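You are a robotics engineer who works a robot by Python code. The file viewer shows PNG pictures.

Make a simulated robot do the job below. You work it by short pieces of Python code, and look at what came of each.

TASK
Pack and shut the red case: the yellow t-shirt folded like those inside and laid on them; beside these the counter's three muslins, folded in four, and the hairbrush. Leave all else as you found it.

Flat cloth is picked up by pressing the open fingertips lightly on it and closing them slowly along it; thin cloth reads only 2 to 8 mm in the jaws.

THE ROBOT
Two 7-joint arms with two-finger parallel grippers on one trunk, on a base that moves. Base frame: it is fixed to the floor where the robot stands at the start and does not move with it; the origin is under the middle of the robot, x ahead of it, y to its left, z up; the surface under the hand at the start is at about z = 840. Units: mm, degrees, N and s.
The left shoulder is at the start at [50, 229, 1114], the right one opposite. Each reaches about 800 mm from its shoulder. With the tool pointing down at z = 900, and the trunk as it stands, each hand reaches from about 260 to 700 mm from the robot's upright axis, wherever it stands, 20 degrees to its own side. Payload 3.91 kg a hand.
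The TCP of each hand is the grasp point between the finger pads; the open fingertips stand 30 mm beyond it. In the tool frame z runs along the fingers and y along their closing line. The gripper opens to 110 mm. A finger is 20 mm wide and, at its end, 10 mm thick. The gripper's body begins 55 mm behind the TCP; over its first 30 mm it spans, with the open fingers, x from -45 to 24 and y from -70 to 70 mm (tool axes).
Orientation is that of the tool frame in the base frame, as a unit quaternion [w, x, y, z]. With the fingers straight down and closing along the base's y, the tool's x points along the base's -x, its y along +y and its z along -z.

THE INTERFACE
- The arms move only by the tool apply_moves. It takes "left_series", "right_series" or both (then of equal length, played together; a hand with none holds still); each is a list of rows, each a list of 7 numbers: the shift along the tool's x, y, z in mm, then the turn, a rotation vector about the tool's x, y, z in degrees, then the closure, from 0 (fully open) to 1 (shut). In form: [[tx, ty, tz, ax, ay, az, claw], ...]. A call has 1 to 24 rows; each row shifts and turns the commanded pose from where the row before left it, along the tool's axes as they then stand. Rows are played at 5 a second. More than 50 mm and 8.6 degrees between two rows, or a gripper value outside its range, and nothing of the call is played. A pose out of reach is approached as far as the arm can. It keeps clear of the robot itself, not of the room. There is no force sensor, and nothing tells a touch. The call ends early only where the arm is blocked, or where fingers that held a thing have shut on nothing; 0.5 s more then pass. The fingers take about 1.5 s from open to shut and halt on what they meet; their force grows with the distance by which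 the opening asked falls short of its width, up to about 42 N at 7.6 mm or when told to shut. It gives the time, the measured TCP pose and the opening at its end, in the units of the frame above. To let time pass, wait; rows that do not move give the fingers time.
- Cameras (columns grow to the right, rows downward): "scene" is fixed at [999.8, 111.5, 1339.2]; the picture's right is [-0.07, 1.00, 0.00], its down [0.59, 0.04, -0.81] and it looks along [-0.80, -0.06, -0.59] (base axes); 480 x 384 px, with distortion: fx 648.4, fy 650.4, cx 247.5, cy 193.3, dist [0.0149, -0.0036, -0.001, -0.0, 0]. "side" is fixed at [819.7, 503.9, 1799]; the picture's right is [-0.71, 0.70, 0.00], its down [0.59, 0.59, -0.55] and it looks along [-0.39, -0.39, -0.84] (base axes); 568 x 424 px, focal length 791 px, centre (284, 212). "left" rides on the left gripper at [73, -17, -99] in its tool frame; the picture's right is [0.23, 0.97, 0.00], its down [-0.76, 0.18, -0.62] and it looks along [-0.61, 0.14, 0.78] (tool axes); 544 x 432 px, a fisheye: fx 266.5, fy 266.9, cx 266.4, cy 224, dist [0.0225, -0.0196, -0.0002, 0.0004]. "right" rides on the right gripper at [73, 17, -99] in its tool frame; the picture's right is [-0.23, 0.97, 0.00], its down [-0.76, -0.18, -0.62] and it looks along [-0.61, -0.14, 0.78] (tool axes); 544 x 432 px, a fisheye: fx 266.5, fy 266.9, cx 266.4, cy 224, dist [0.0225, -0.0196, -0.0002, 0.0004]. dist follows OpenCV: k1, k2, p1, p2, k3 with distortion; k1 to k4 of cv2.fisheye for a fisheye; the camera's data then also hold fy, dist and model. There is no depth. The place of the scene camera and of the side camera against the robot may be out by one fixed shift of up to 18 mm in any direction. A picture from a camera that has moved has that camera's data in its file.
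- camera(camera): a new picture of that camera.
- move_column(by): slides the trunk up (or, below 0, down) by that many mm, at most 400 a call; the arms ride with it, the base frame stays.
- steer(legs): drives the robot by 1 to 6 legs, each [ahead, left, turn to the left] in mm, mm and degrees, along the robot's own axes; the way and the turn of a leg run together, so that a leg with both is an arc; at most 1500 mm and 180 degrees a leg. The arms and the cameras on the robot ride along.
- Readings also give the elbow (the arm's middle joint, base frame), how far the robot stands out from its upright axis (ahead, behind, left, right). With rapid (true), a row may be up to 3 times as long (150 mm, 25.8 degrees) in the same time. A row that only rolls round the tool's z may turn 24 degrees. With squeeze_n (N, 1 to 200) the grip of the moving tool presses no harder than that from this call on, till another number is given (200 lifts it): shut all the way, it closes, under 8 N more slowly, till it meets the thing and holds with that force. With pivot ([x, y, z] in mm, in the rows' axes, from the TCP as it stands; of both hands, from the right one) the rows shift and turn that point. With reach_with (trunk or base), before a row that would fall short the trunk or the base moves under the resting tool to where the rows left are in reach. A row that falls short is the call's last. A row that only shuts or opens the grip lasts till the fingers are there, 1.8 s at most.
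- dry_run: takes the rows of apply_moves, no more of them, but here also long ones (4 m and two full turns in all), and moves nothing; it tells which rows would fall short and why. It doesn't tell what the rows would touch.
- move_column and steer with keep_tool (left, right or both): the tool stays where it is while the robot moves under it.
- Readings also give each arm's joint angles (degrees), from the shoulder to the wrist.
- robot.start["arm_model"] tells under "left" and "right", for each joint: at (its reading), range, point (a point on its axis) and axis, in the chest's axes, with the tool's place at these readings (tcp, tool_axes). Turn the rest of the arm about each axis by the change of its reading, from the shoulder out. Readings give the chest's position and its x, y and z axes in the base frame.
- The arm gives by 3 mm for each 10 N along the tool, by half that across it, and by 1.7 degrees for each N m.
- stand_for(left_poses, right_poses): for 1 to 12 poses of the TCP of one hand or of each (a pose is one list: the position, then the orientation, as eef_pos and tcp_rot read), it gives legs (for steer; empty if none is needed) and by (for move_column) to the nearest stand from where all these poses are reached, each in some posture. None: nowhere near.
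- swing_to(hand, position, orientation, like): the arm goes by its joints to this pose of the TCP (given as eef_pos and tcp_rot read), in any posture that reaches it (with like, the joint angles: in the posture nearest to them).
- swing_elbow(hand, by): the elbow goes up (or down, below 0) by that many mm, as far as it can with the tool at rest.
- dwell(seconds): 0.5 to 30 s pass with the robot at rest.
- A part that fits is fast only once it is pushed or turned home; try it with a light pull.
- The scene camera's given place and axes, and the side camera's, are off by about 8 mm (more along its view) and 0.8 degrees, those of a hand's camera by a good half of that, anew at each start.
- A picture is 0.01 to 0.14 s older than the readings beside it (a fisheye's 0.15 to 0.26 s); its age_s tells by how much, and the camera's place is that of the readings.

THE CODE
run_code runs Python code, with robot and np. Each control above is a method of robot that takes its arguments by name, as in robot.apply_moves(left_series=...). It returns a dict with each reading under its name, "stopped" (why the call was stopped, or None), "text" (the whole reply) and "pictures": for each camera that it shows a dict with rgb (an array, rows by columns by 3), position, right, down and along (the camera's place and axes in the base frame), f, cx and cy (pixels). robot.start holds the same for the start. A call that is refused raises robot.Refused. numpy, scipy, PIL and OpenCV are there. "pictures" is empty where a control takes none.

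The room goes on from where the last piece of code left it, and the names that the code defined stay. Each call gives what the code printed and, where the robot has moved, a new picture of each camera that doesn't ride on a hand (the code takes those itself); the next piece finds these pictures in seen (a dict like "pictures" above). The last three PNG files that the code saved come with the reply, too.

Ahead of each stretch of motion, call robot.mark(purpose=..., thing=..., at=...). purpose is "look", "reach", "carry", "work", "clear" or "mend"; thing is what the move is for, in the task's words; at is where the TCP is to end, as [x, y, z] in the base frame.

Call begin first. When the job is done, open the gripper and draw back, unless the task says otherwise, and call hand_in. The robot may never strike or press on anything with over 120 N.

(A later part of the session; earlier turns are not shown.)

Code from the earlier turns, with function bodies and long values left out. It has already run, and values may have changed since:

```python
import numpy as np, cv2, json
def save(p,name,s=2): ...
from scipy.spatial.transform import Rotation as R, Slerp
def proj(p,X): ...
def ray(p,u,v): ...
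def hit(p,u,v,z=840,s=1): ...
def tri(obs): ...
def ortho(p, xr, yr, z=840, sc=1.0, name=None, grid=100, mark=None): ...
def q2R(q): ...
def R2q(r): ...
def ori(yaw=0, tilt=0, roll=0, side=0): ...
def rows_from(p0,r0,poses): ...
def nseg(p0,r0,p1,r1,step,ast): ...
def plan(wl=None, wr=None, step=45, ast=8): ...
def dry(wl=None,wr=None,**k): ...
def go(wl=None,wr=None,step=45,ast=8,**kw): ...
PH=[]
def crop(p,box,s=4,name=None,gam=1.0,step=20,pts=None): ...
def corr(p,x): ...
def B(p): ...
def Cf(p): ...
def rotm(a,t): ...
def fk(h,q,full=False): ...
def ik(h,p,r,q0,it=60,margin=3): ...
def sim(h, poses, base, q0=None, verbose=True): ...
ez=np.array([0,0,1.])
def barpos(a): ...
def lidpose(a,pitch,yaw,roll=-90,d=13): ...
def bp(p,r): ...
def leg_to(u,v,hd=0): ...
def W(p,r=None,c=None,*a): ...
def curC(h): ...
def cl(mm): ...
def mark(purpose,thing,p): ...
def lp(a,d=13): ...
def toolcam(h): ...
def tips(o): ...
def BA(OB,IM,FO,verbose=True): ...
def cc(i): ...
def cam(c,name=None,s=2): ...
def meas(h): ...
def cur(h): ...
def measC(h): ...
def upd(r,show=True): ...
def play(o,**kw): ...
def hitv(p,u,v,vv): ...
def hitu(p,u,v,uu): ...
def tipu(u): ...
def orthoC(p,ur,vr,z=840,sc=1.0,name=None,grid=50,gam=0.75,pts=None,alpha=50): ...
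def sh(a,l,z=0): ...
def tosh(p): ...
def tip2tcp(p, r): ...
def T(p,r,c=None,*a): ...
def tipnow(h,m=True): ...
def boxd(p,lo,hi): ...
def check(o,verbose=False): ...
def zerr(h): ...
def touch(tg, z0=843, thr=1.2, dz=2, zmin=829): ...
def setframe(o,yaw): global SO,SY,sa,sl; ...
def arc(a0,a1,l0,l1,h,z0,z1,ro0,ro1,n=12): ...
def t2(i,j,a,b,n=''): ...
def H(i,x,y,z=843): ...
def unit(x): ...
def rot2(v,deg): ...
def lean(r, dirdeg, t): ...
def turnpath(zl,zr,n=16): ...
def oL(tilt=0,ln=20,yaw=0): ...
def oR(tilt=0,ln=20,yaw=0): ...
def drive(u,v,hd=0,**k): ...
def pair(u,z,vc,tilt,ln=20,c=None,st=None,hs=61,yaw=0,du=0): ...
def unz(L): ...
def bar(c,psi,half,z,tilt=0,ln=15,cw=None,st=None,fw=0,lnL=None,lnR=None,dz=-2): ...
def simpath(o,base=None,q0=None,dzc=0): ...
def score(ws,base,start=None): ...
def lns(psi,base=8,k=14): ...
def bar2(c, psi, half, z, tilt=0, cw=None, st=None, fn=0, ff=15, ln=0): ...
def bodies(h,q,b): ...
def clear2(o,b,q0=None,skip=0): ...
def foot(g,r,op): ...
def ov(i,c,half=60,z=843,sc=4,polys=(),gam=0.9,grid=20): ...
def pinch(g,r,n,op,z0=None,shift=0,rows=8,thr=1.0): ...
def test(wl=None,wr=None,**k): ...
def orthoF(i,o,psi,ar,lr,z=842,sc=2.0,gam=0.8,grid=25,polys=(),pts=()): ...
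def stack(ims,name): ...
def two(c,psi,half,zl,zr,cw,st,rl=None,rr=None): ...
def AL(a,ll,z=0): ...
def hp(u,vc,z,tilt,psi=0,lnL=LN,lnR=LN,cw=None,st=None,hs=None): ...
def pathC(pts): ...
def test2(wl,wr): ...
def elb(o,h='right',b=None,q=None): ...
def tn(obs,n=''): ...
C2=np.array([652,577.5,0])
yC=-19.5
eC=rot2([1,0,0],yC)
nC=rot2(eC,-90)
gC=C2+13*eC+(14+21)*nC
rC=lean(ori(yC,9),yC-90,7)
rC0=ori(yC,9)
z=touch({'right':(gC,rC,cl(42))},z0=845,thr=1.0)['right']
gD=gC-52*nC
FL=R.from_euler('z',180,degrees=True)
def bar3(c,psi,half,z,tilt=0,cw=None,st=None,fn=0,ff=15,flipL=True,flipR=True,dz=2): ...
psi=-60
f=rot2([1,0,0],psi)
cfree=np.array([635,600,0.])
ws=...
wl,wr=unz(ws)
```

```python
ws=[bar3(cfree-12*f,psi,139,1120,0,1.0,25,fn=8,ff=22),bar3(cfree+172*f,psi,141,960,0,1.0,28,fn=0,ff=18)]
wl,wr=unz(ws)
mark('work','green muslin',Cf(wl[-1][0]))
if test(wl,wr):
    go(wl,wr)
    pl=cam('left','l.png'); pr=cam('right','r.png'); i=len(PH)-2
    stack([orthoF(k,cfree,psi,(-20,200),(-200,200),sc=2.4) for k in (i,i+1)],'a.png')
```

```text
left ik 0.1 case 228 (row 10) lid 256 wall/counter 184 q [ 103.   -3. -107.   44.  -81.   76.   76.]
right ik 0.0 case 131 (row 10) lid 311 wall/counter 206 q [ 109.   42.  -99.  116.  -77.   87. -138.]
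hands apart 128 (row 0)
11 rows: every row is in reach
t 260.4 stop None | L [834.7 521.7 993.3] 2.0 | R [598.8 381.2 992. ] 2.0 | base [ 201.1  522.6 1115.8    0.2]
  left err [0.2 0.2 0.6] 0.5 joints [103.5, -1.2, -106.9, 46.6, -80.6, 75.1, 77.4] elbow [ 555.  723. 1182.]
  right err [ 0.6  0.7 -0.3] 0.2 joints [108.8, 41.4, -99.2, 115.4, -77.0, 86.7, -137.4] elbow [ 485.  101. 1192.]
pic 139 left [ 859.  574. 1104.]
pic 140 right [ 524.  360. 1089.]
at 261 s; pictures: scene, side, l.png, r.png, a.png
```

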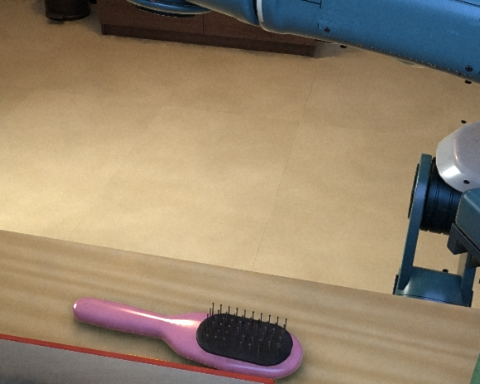

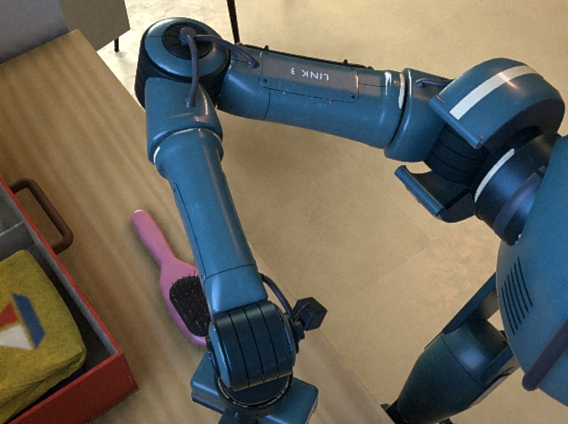

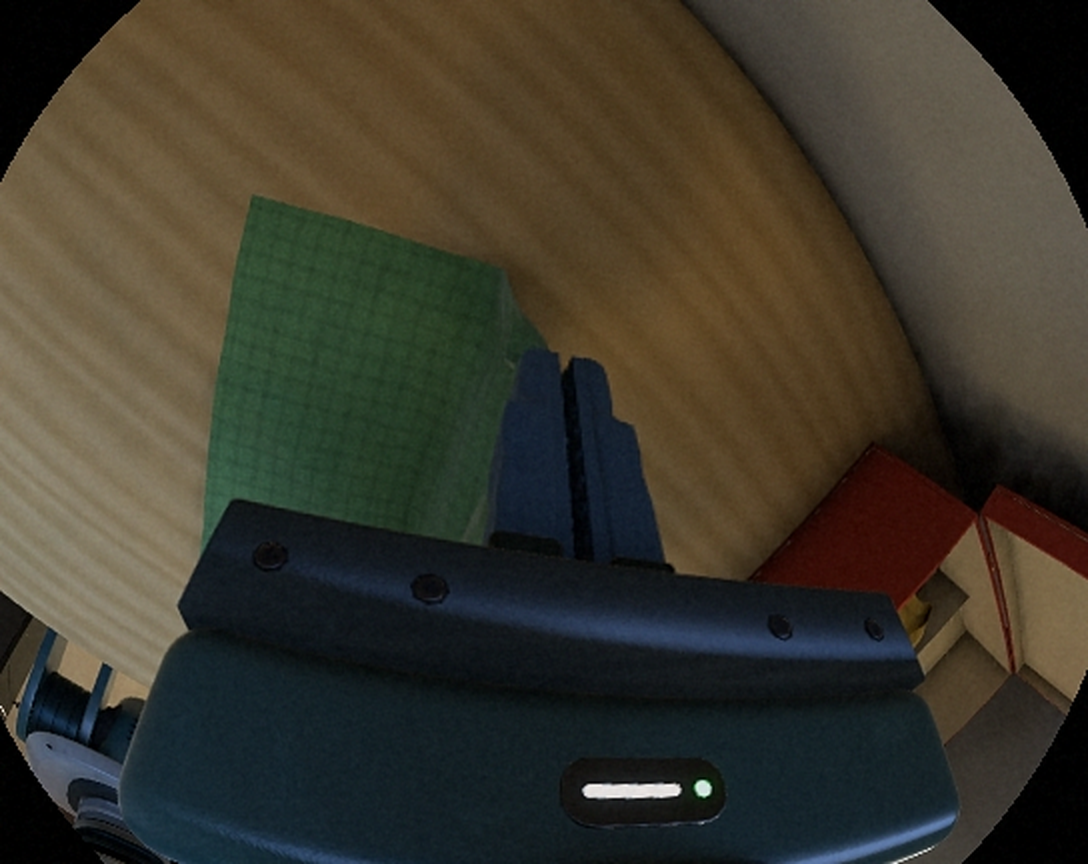

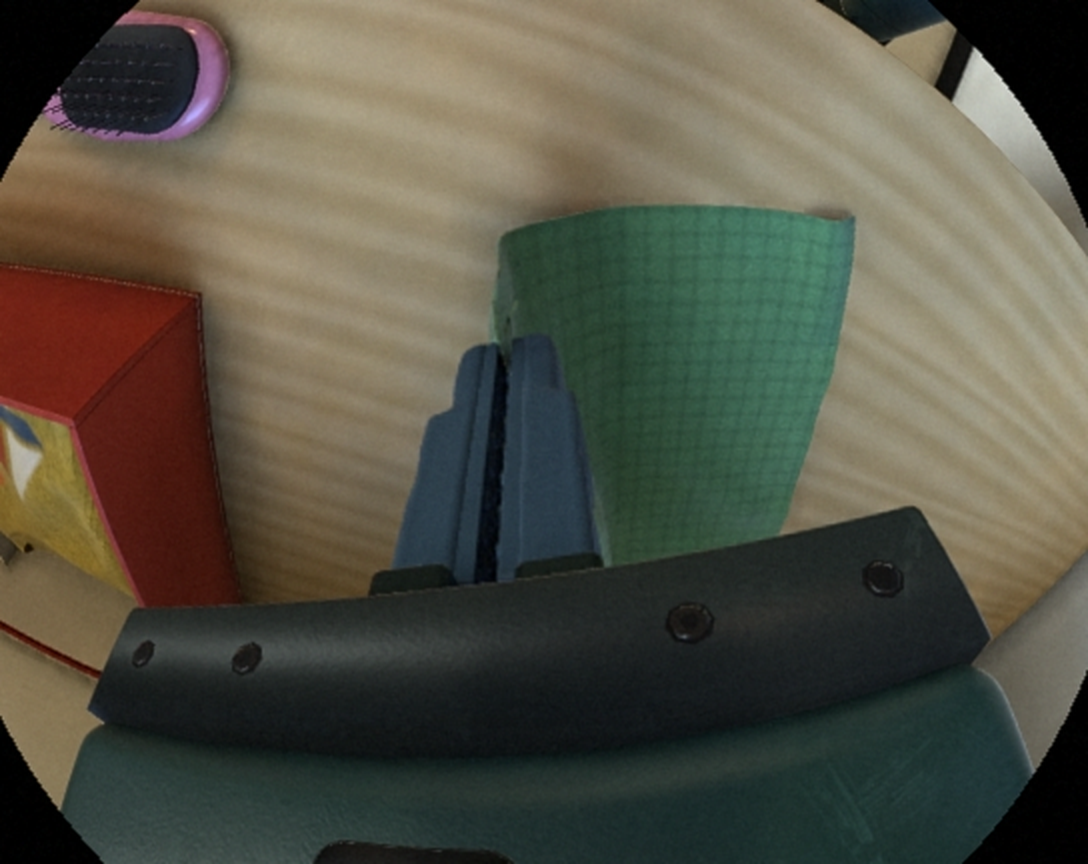

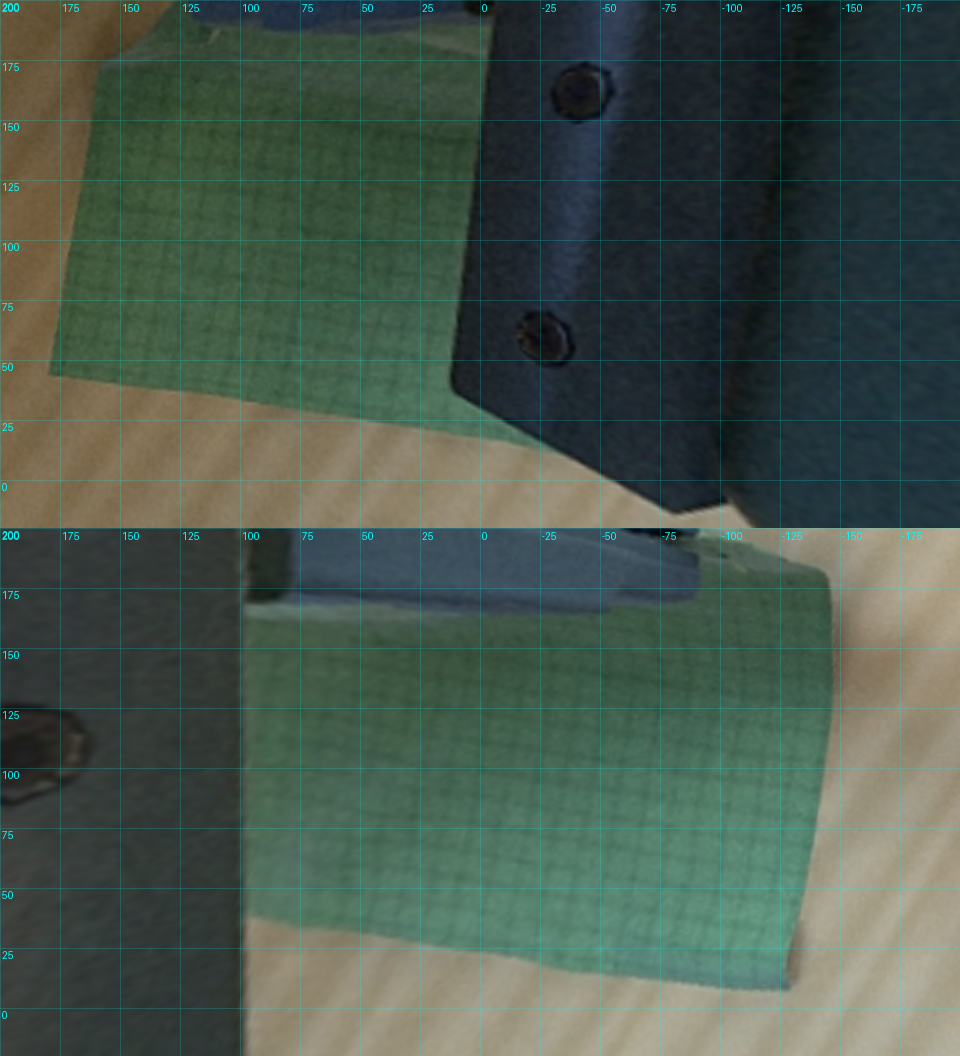

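```python
cL=H(139,251,196,841); cR=H(140,853,218,846); print(cL,cR,np.linalg.norm((cL-cR)[:2]))
o1=(cL+cR)/2; o1[2]=0; l1=unit(np.r_[(cL-cR)[:2],0]); f1=rot2(l1,-90); psi1=np.degrees(np.arctan2(f1[1],f1[0])); print(o1,psi1)
def A1(a,ll,z=0): return o1+a*f1+ll*l1+ez*z
def RL(tilt=0,fw=0,flip=True): return lean(oL(tilt,0,psi1),0,fw)*(FL if flip else R.identity())
def RR(tilt=0,fw=0,flip=True): return lean(oR(tilt,0,psi1),0,fw)*(FL if flip else R.identity())
mL,mR=66,54; lL,lR=146,-138
wl=[T(A1(165,lL-2,932),RL(0,18),1.0,25),T(A1(112,lL,895),RL(-6,10),1.0,25),T(A1(mL-4,lL,868),RL(-12,3),1.0,20),T(A1(mL+8,lL,846),RL(0,0),1.0,-2)]
wr=[T(A1(168,lR,945),RR(0,0),1.0,25),T(A1(108,lR,902),RR(-6,0),1.0,25),T(A1(mR-4,lR,870),RR(-12,0),1.0,20),T(A1(mR+8,lR,849),RR(0,0),1.0,-2)]
mark('work','green muslin',Cf(wl[-1][0]))
if test(wl,wr):
    go(wl,wr)
    pl=cam('left','l.png'); pr=cam('right','r.png'); i=len(PH)-2
    stack([orthoF(k,o1,psi1,(-30,190),(-200,200),sc=2.4) for k in (i,i+1)],'a.png')
```

```text
[811.88059067 652.05580957 841.        ] [528.46216167 525.86054503 846.        ] 310.243856809945
[670.17137617 588.9581773    0.        ] -65.99843939969064
left ik 7.2 case 195 (row 1) lid 226 wall/counter 87 q [  86.  -14. -106.    5.  -76.   85.   43.]
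right ik 0.3 case 115 (row 1) lid 297 wall/counter 94 q [  98.   24. -107.  113.  -89.   75. -115.]
hands apart 44 (row 8)
11 rows: left hand would fall short: row 8 (row 8: the arm is stretched; short by 12.0 mm and 3.0 degrees; another posture of the arm reaches the last pose; with reach_with the robot looks for a place from which the rows are in reach)
at 261 s; pictures: scene, side
```

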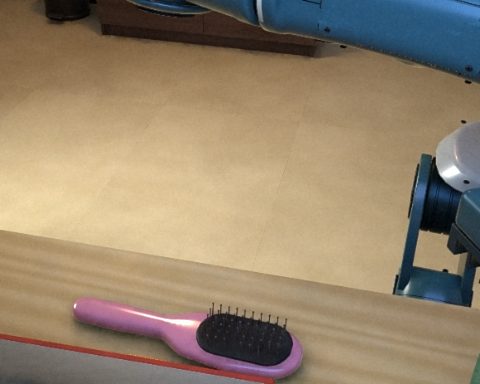

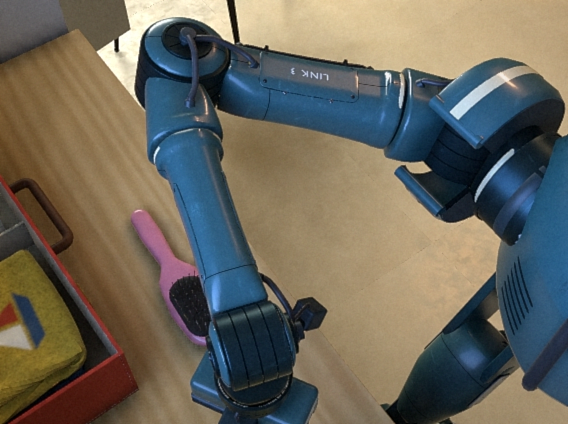

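```python
def RL(tilt=0,out=0,flip=True): return lean(oL(tilt,0,psi1),psi1+90,out)*(FL if flip else R.identity())
def RR(tilt=0,out=0,flip=True): return lean(oR(tilt,0,psi1),psi1-90,out)*(FL if flip else R.identity())
wl=[T(A1(165,lL-2,932),RL(6,20),1.0,25),T(A1(112,lL,895),RL(-2,17),1.0,25),T(A1(mL-4,lL,868),RL(-8,14),1.0,20),T(A1(mL+8,lL,846),RL(0,11),1.0,-2)]
wr=[T(A1(168,lR,945),RR(0,0),1.0,25),T(A1(108,lR,902),RR(-6,0),1.0,25),T(A1(mR-4,lR,870),RR(-12,0),1.0,20),T(A1(mR+8,lR,849),RR(0,0),1.0,-2)]
mark('work','green muslin',Cf(wl[-1][0]))
if test(wl,wr):
    go(wl,wr)
    pl=cam('left','l.png'); pr=cam('right','r.png'); i=len(PH)-2
    stack([orthoF(k,o1,psi1,(-30,190),(-200,200),sc=2.4) for k in (i,i+1)],'a.png')
```

```text
left ik 0.2 case 190 (row 1) lid 223 wall/counter 83 q [  93.    1. -111.   45.  -83.   73.   68.]
right ik 0.3 case 115 (row 1) lid 297 wall/counter 94 q [  98.   24. -107.  113.  -89.   75. -115.]
hands apart 86 (row 1)
11 rows: every row is in reach
t 263.4 stop None | L [829.2 578.5 877.5] 2.0 | R [569.9 476.7 879.7] 2.0 | base [ 201.1  522.6 1116.     0.2]
  left err [0.8 0.1 0.1] 0.5 joints [93.0, 2.6, -111.0, 46.3, -83.1, 72.8, 68.1] elbow [ 563.  744. 1125.]
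  right err [0.6 0.5 0.7] 0.6 joints [97.2, 23.3, -106.4, 113.4, -89.7, 74.6, -115.0] elbow [ 543.  186. 1147.]
pic 141 left [872. 617. 988.]
pic 142 right [495. 462. 978.]
at 264 s; pictures: scene, side, l.png, r.png, a.png
```

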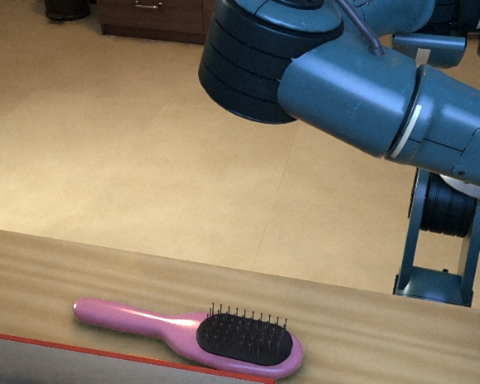

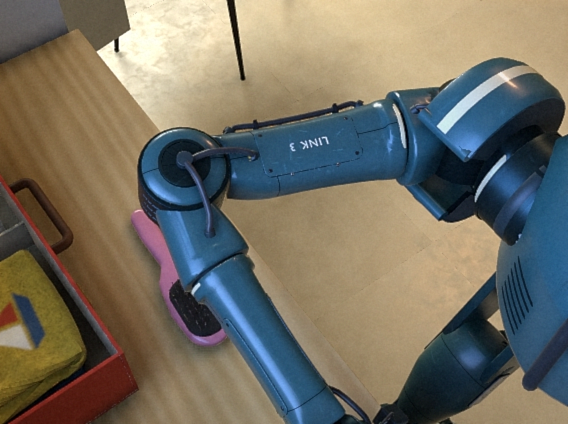

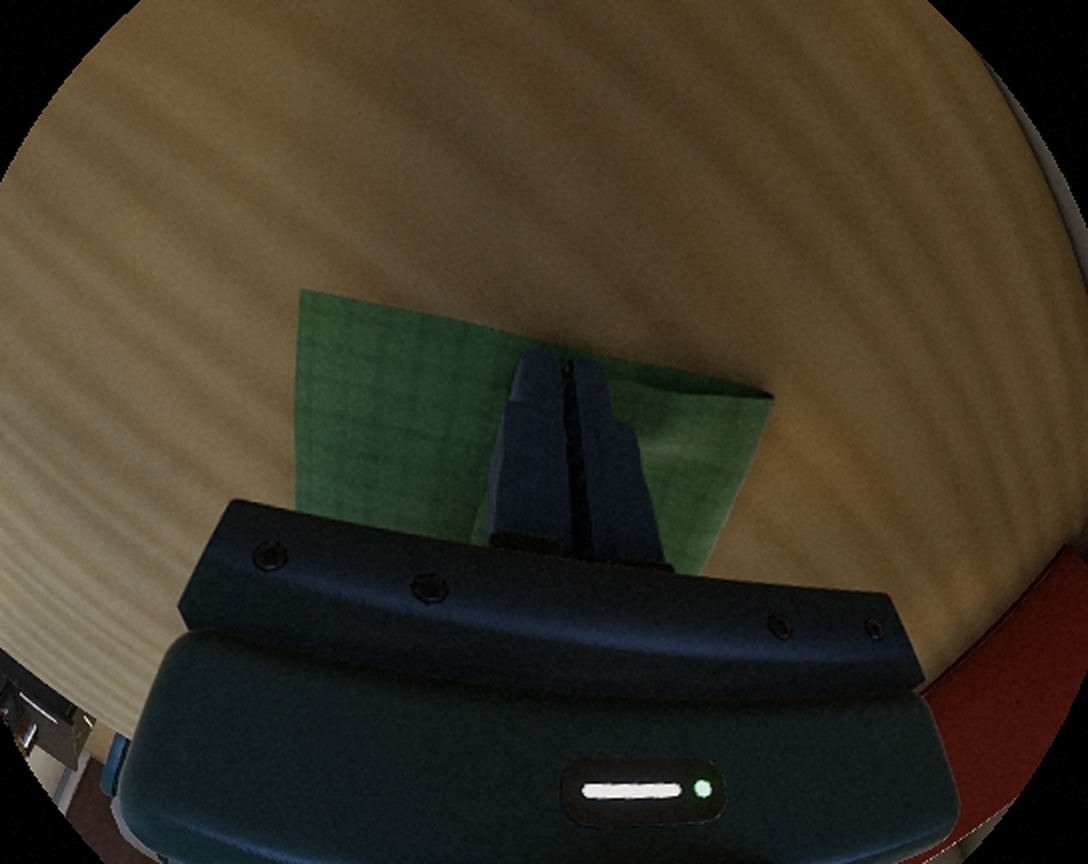

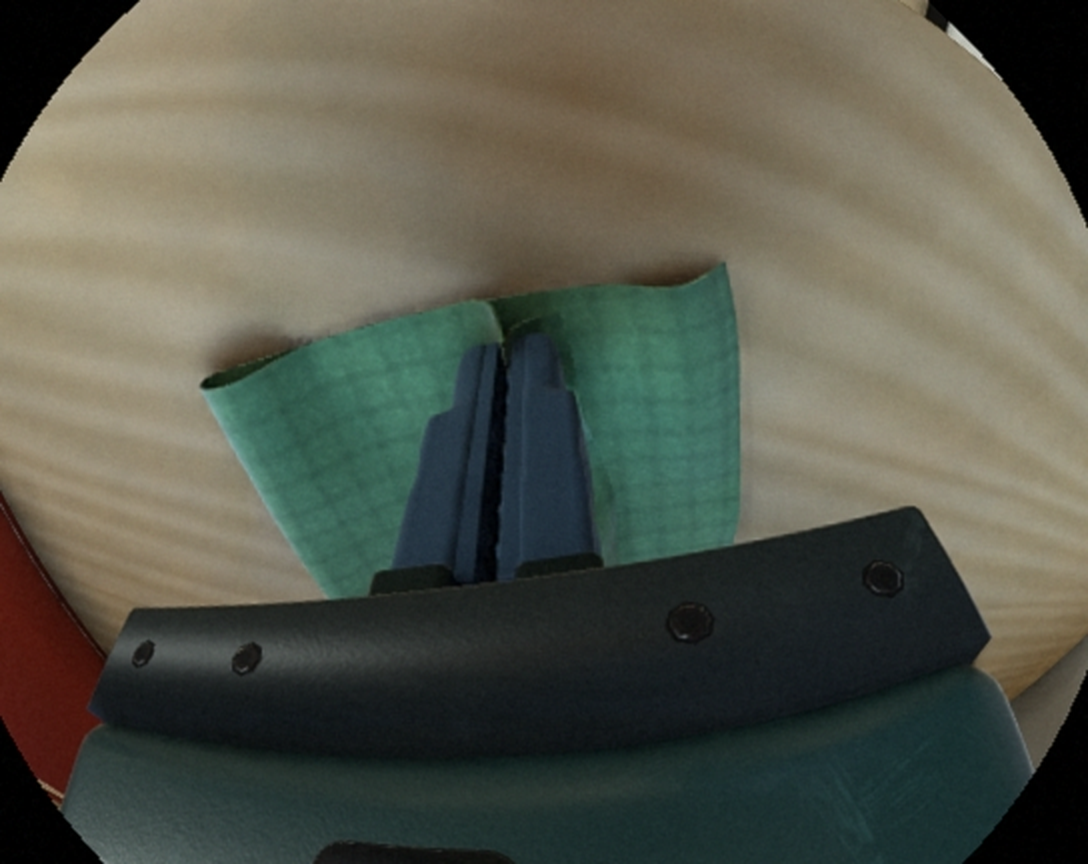

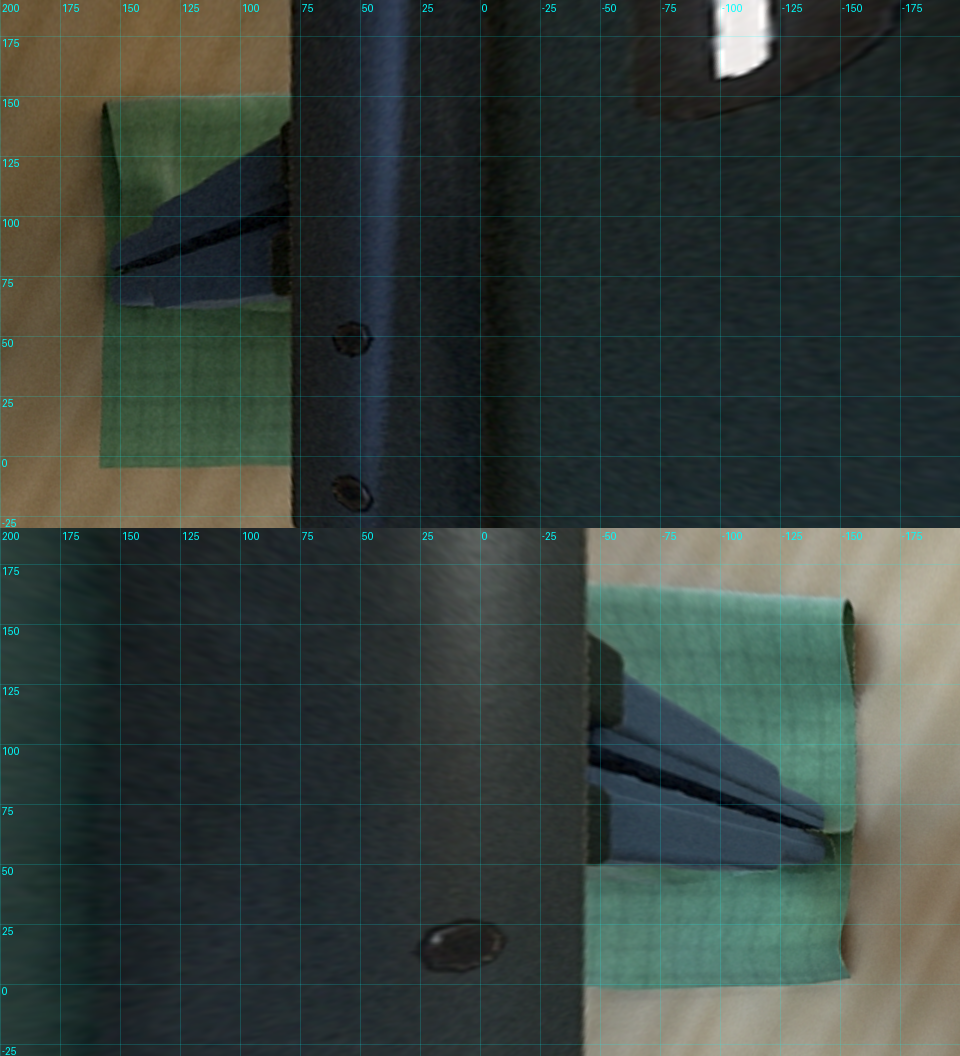

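```python
z=touch({'left':(A1(mL+8,lL),RL(0,11),1.0),'right':(A1(mR+8,lR),RR(),1.0)},z0={'left':839,'right':842},thr=0.8)
wl=[T(A1(40,lL+3,z['left']),RL(0,11),cl(68),-9)]; wr=[T(A1(35,lR-3,z['right']),RR(),cl(48),-9)]
go(wl,wr)
pl=cam('left','l.png'); pr=cam('right','r.png'); i=len(PH)-2
stack([orthoF(k,o1,psi1,(-30,190),(-200,200),sc=2.4) for k in (i,i+1)],'a.png')
```

```text
left cmd 839 give 1.9 tip [833.9 580.2 841. ] | right cmd 842 give 3.7 tip [569.8 477.4 846.3] | 
t 266.5 stop None | L [817.6 610.3 871.2] 67.6 | R [555.7 500.8 873.8] 48.4 | base [ 201.1  522.6 1116.     0.2]
  left err [ 0.2 -0.3  0.8] 0.3 joints [94.3, 9.9, -112.2, 56.7, -84.9, 70.6, 71.2] elbow [ 561.  785. 1132.]
  right err [0.1 1.2 1.8] 0.4 joints [96.1, 18.5, -106.0, 112.6, -90.2, 74.9, -111.0] elbow [ 551.  211. 1143.]
pic 143 left [860. 648. 982.]
pic 144 right [481. 486. 972.]
at 267 s; pictures: scene, side, l.png, r.png, a.png
```

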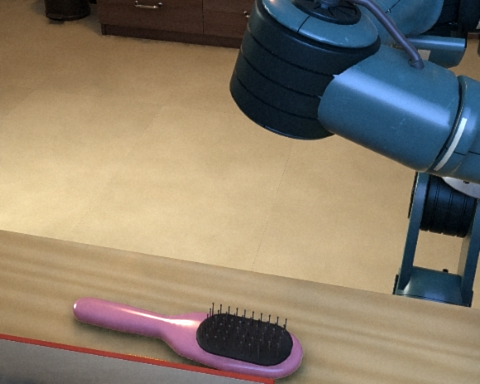

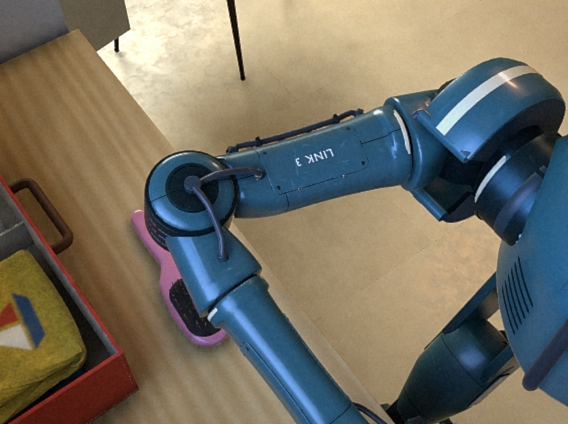

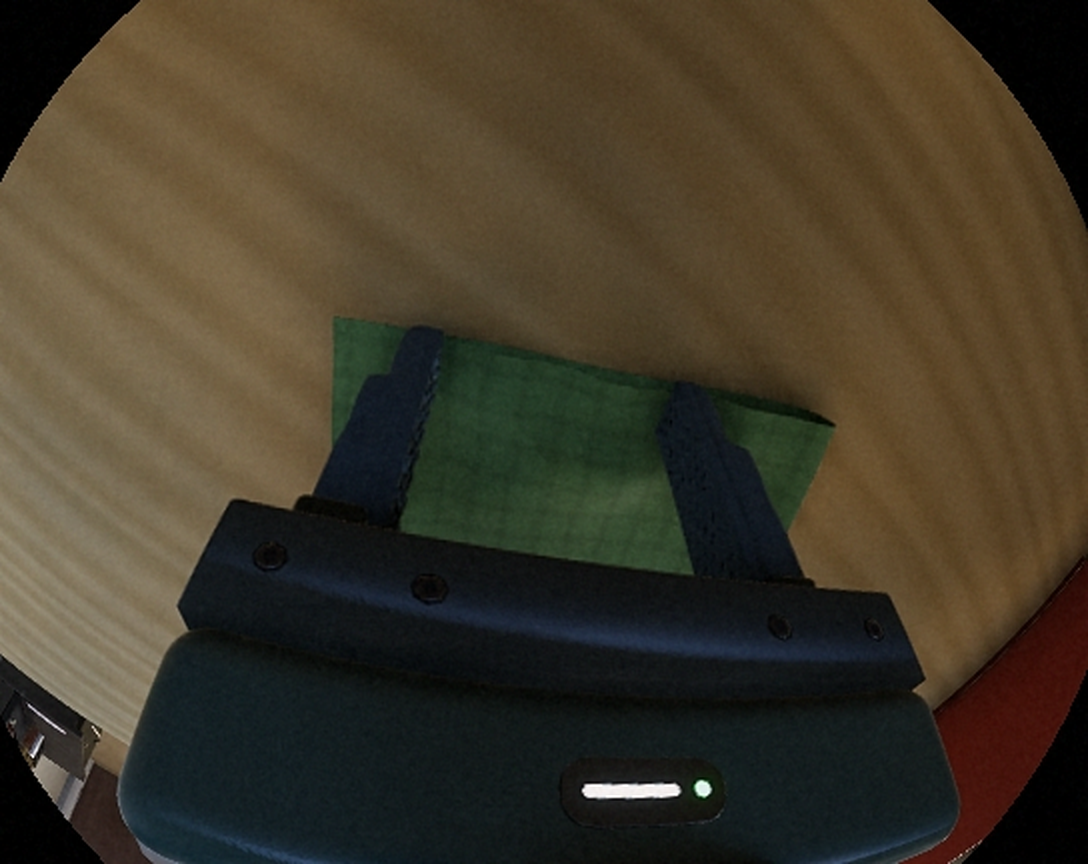

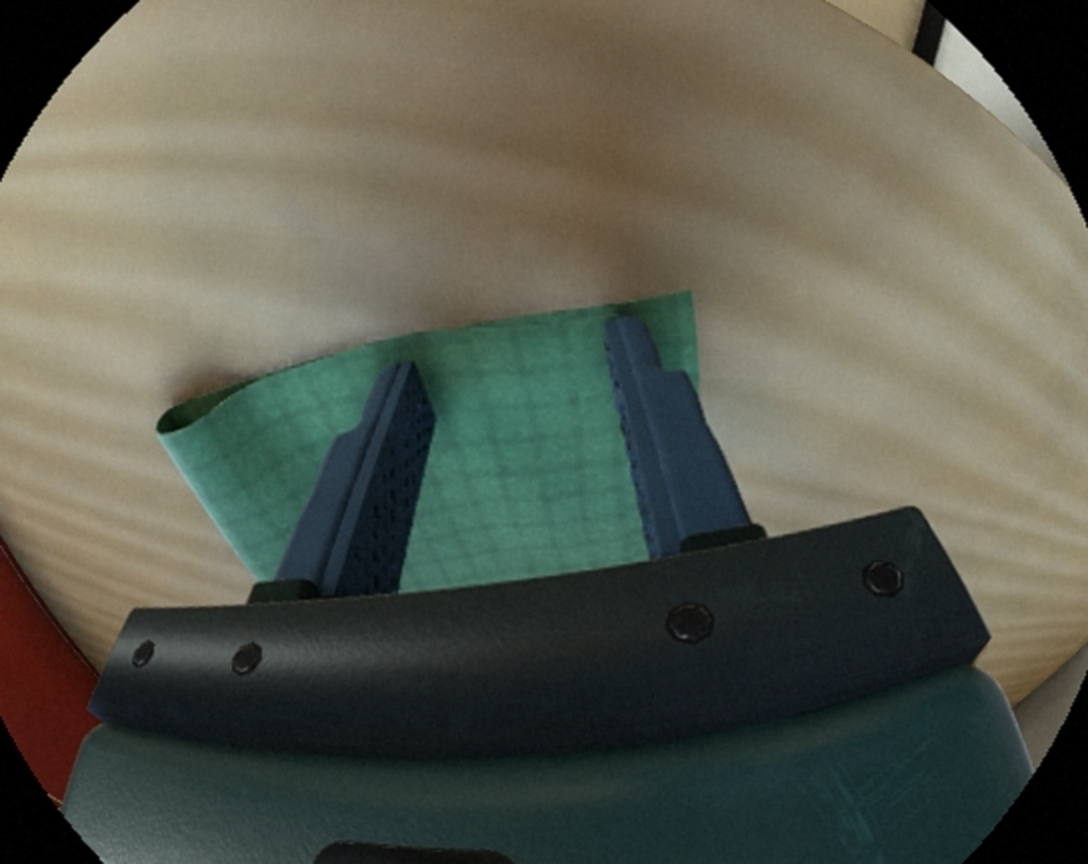

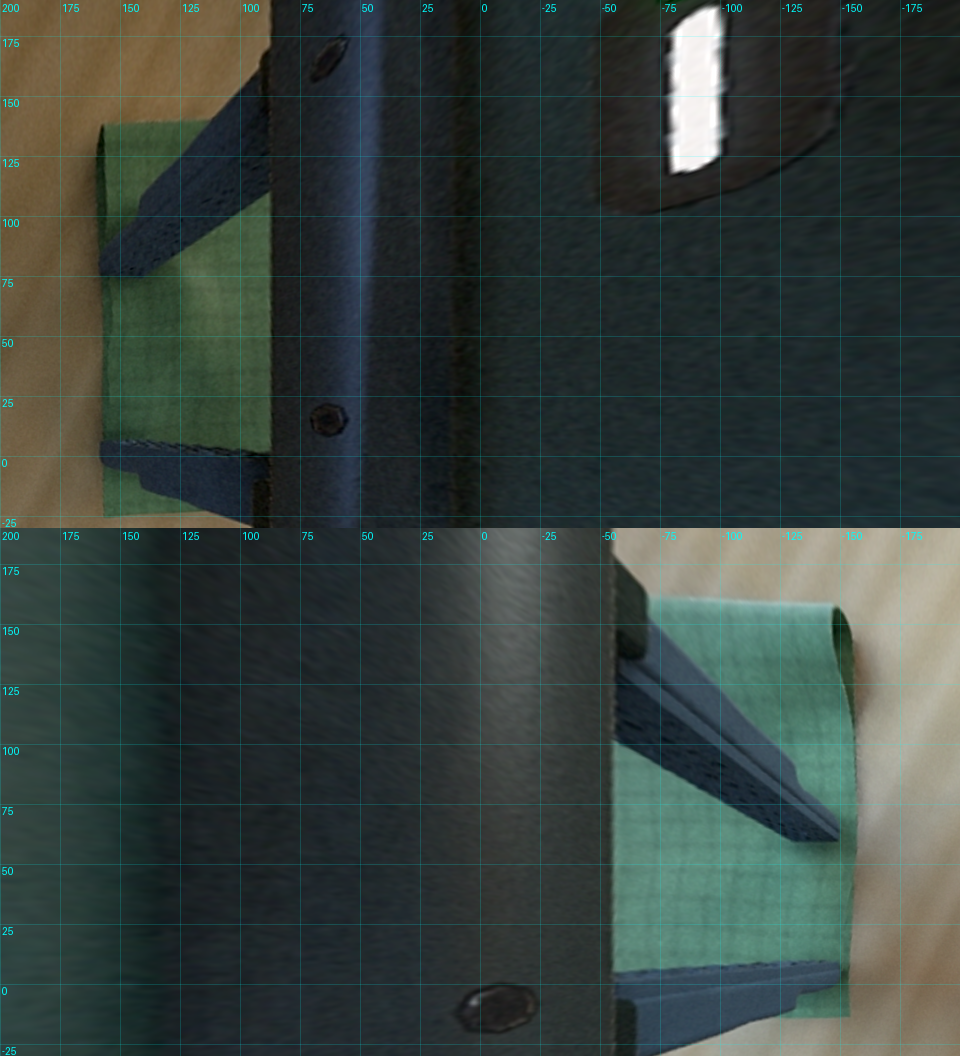

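```python
psi2=psi1+92; LN=22
r2L=oL(0,LN,psi2); r2R=oR(0,LN,psi2)
def ylean(yaw,dirdeg,t): return lean(ori(yaw),dirdeg,t)
wl=[T(A1(40,149,866),RL(0,11),cl(66),25),T(A1(5,85,905),ylean(psi1+270-45,psi1+20,12),cl(55)),T(A1(17,2,873),r2L,cl(48))]
wr=[T(A1(35,-141,870),RR(),cl(48),25),T(A1(125,-80,905),ylean(psi1+90-45,psi1+150,12),cl(48)),T(A1(130,2,877),r2R,cl(48))]
mark('reach','green muslin',Cf(wl[-1][0]))
if test(wl,wr):
    go(wl,wr)
    pl=cam('left','l.png'); pr=cam('right','r.png'); i=len(PH)-2
    stack([orthoF(k,o1,psi1,(-40,180),(-200,200),sc=2.4,pts=[A1(17,2),A1(130,2)]) for k in (i,i+1)],'a.png')
```

```text
left ik 0.3 case 293 (row 0) lid 339 wall/counter 89 q [  97.   35. -105.  104.  -89.   56.    5.]
right ik 0.3 case 112 (row 13) lid 213 wall/counter 101 q [ 92.  23. -99.  71. -65.  75. -73.]
hands apart 33 (row 12)
14 rows: every row is in reach
t 269.9 stop None | L [674.3 584.5 904.8] 47.1 | R [730.  462.1 908.7] 48.4 | base [ 201.1  522.6 1115.8    0.2]
  left err [0.3 0.1 0.2] 0.3 joints [97.4, 35.6, -105.7, 104.9, -88.9, 55.2, 4.8] elbow [ 515.  914. 1144.]
  right err [0.2 1.2 0.1] 0.4 joints [92.0, 22.3, -99.6, 70.3, -63.6, 75.0, -73.0] elbow [ 547.  192. 1123.]
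pic 145 left [ 703.  565. 1024.]
pic 146 right [ 732.  497. 1028.]
at 270 s; pictures: scene, side, l.png, r.png, a.png
```

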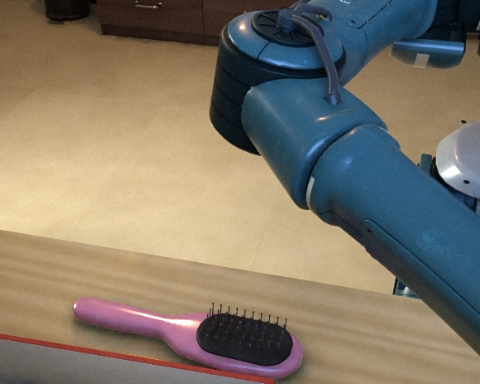

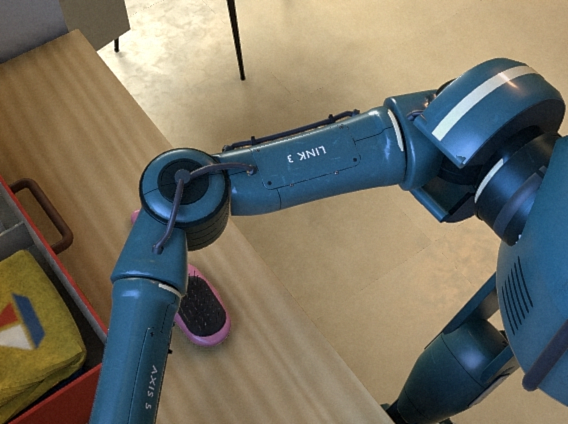

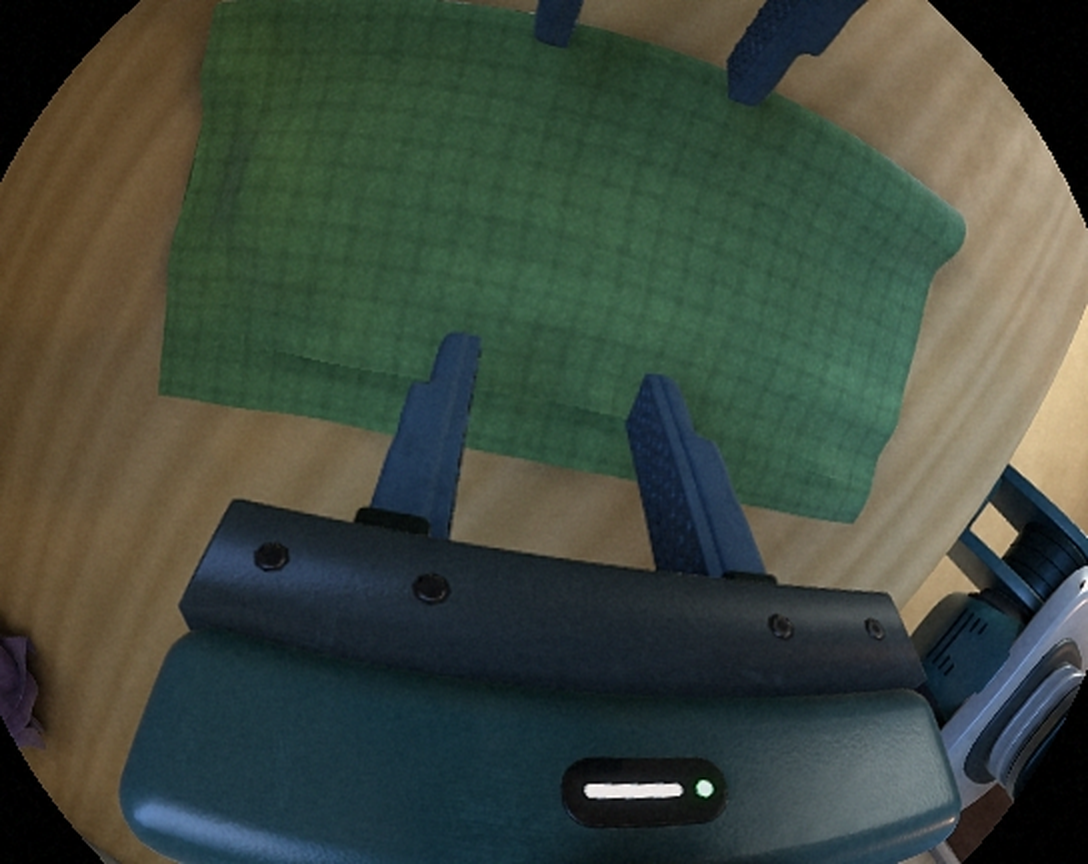

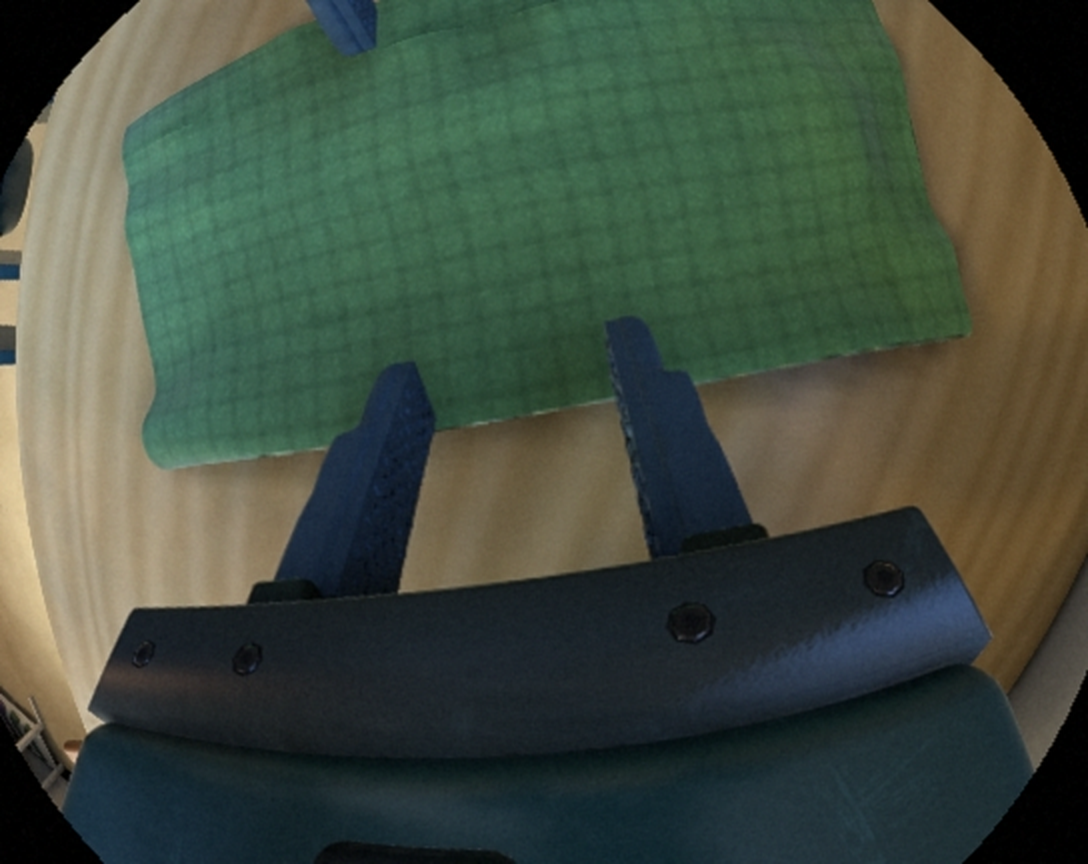

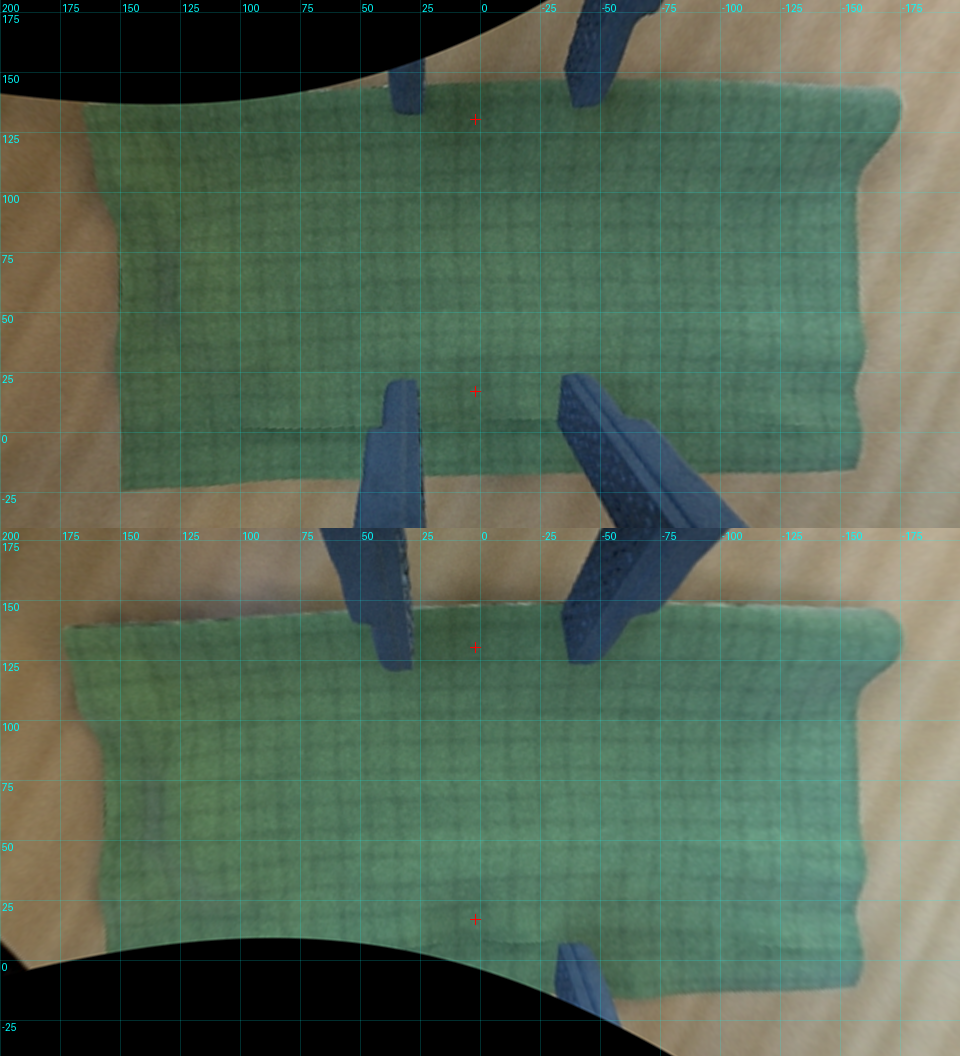

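```python
mark('reach','green muslin',A1(0,-2,872))
zt=pinch({'left':A1(11,-2),'right':A1(130,1)},{'left':r2L,'right':r2R},{'left':f1,'right':-f1},{'left':48,'right':48},z0={'left':838.5,'right':841},rows=10,thr=1.0,shift=1.5)
pl=cam('left','l.png'); pr=cam('right','r.png')
```

```text
left cmd 838.5 give 1.3 tip [673.6 578.2 840. ] | right cmd 841 give 3.4 tip [724.5 472.4 844.5] | 
t 280.1 stop None | L [668.9 587.8 871.5] 2.6 | R [729.1 462.9 875.4] 6.0 | base [ 201.1  522.6 1115.8    0.2]
  left err [0.4 1.  1.4] 0.3 joints [93.8, 35.8, -107.5, 105.1, -93.2, 52.3, 6.0] elbow [ 515.  915. 1127.]
  right err [0.8 1.1 2.8] 0.5 joints [88.7, 22.1, -100.4, 69.9, -65.7, 71.7, -74.0] elbow [ 547.  193. 1105.]
pic 147 left [698. 568. 990.]
pic 148 right [730. 497. 995.]
at 280 s; pictures: scene, side, l.png, r.png
```

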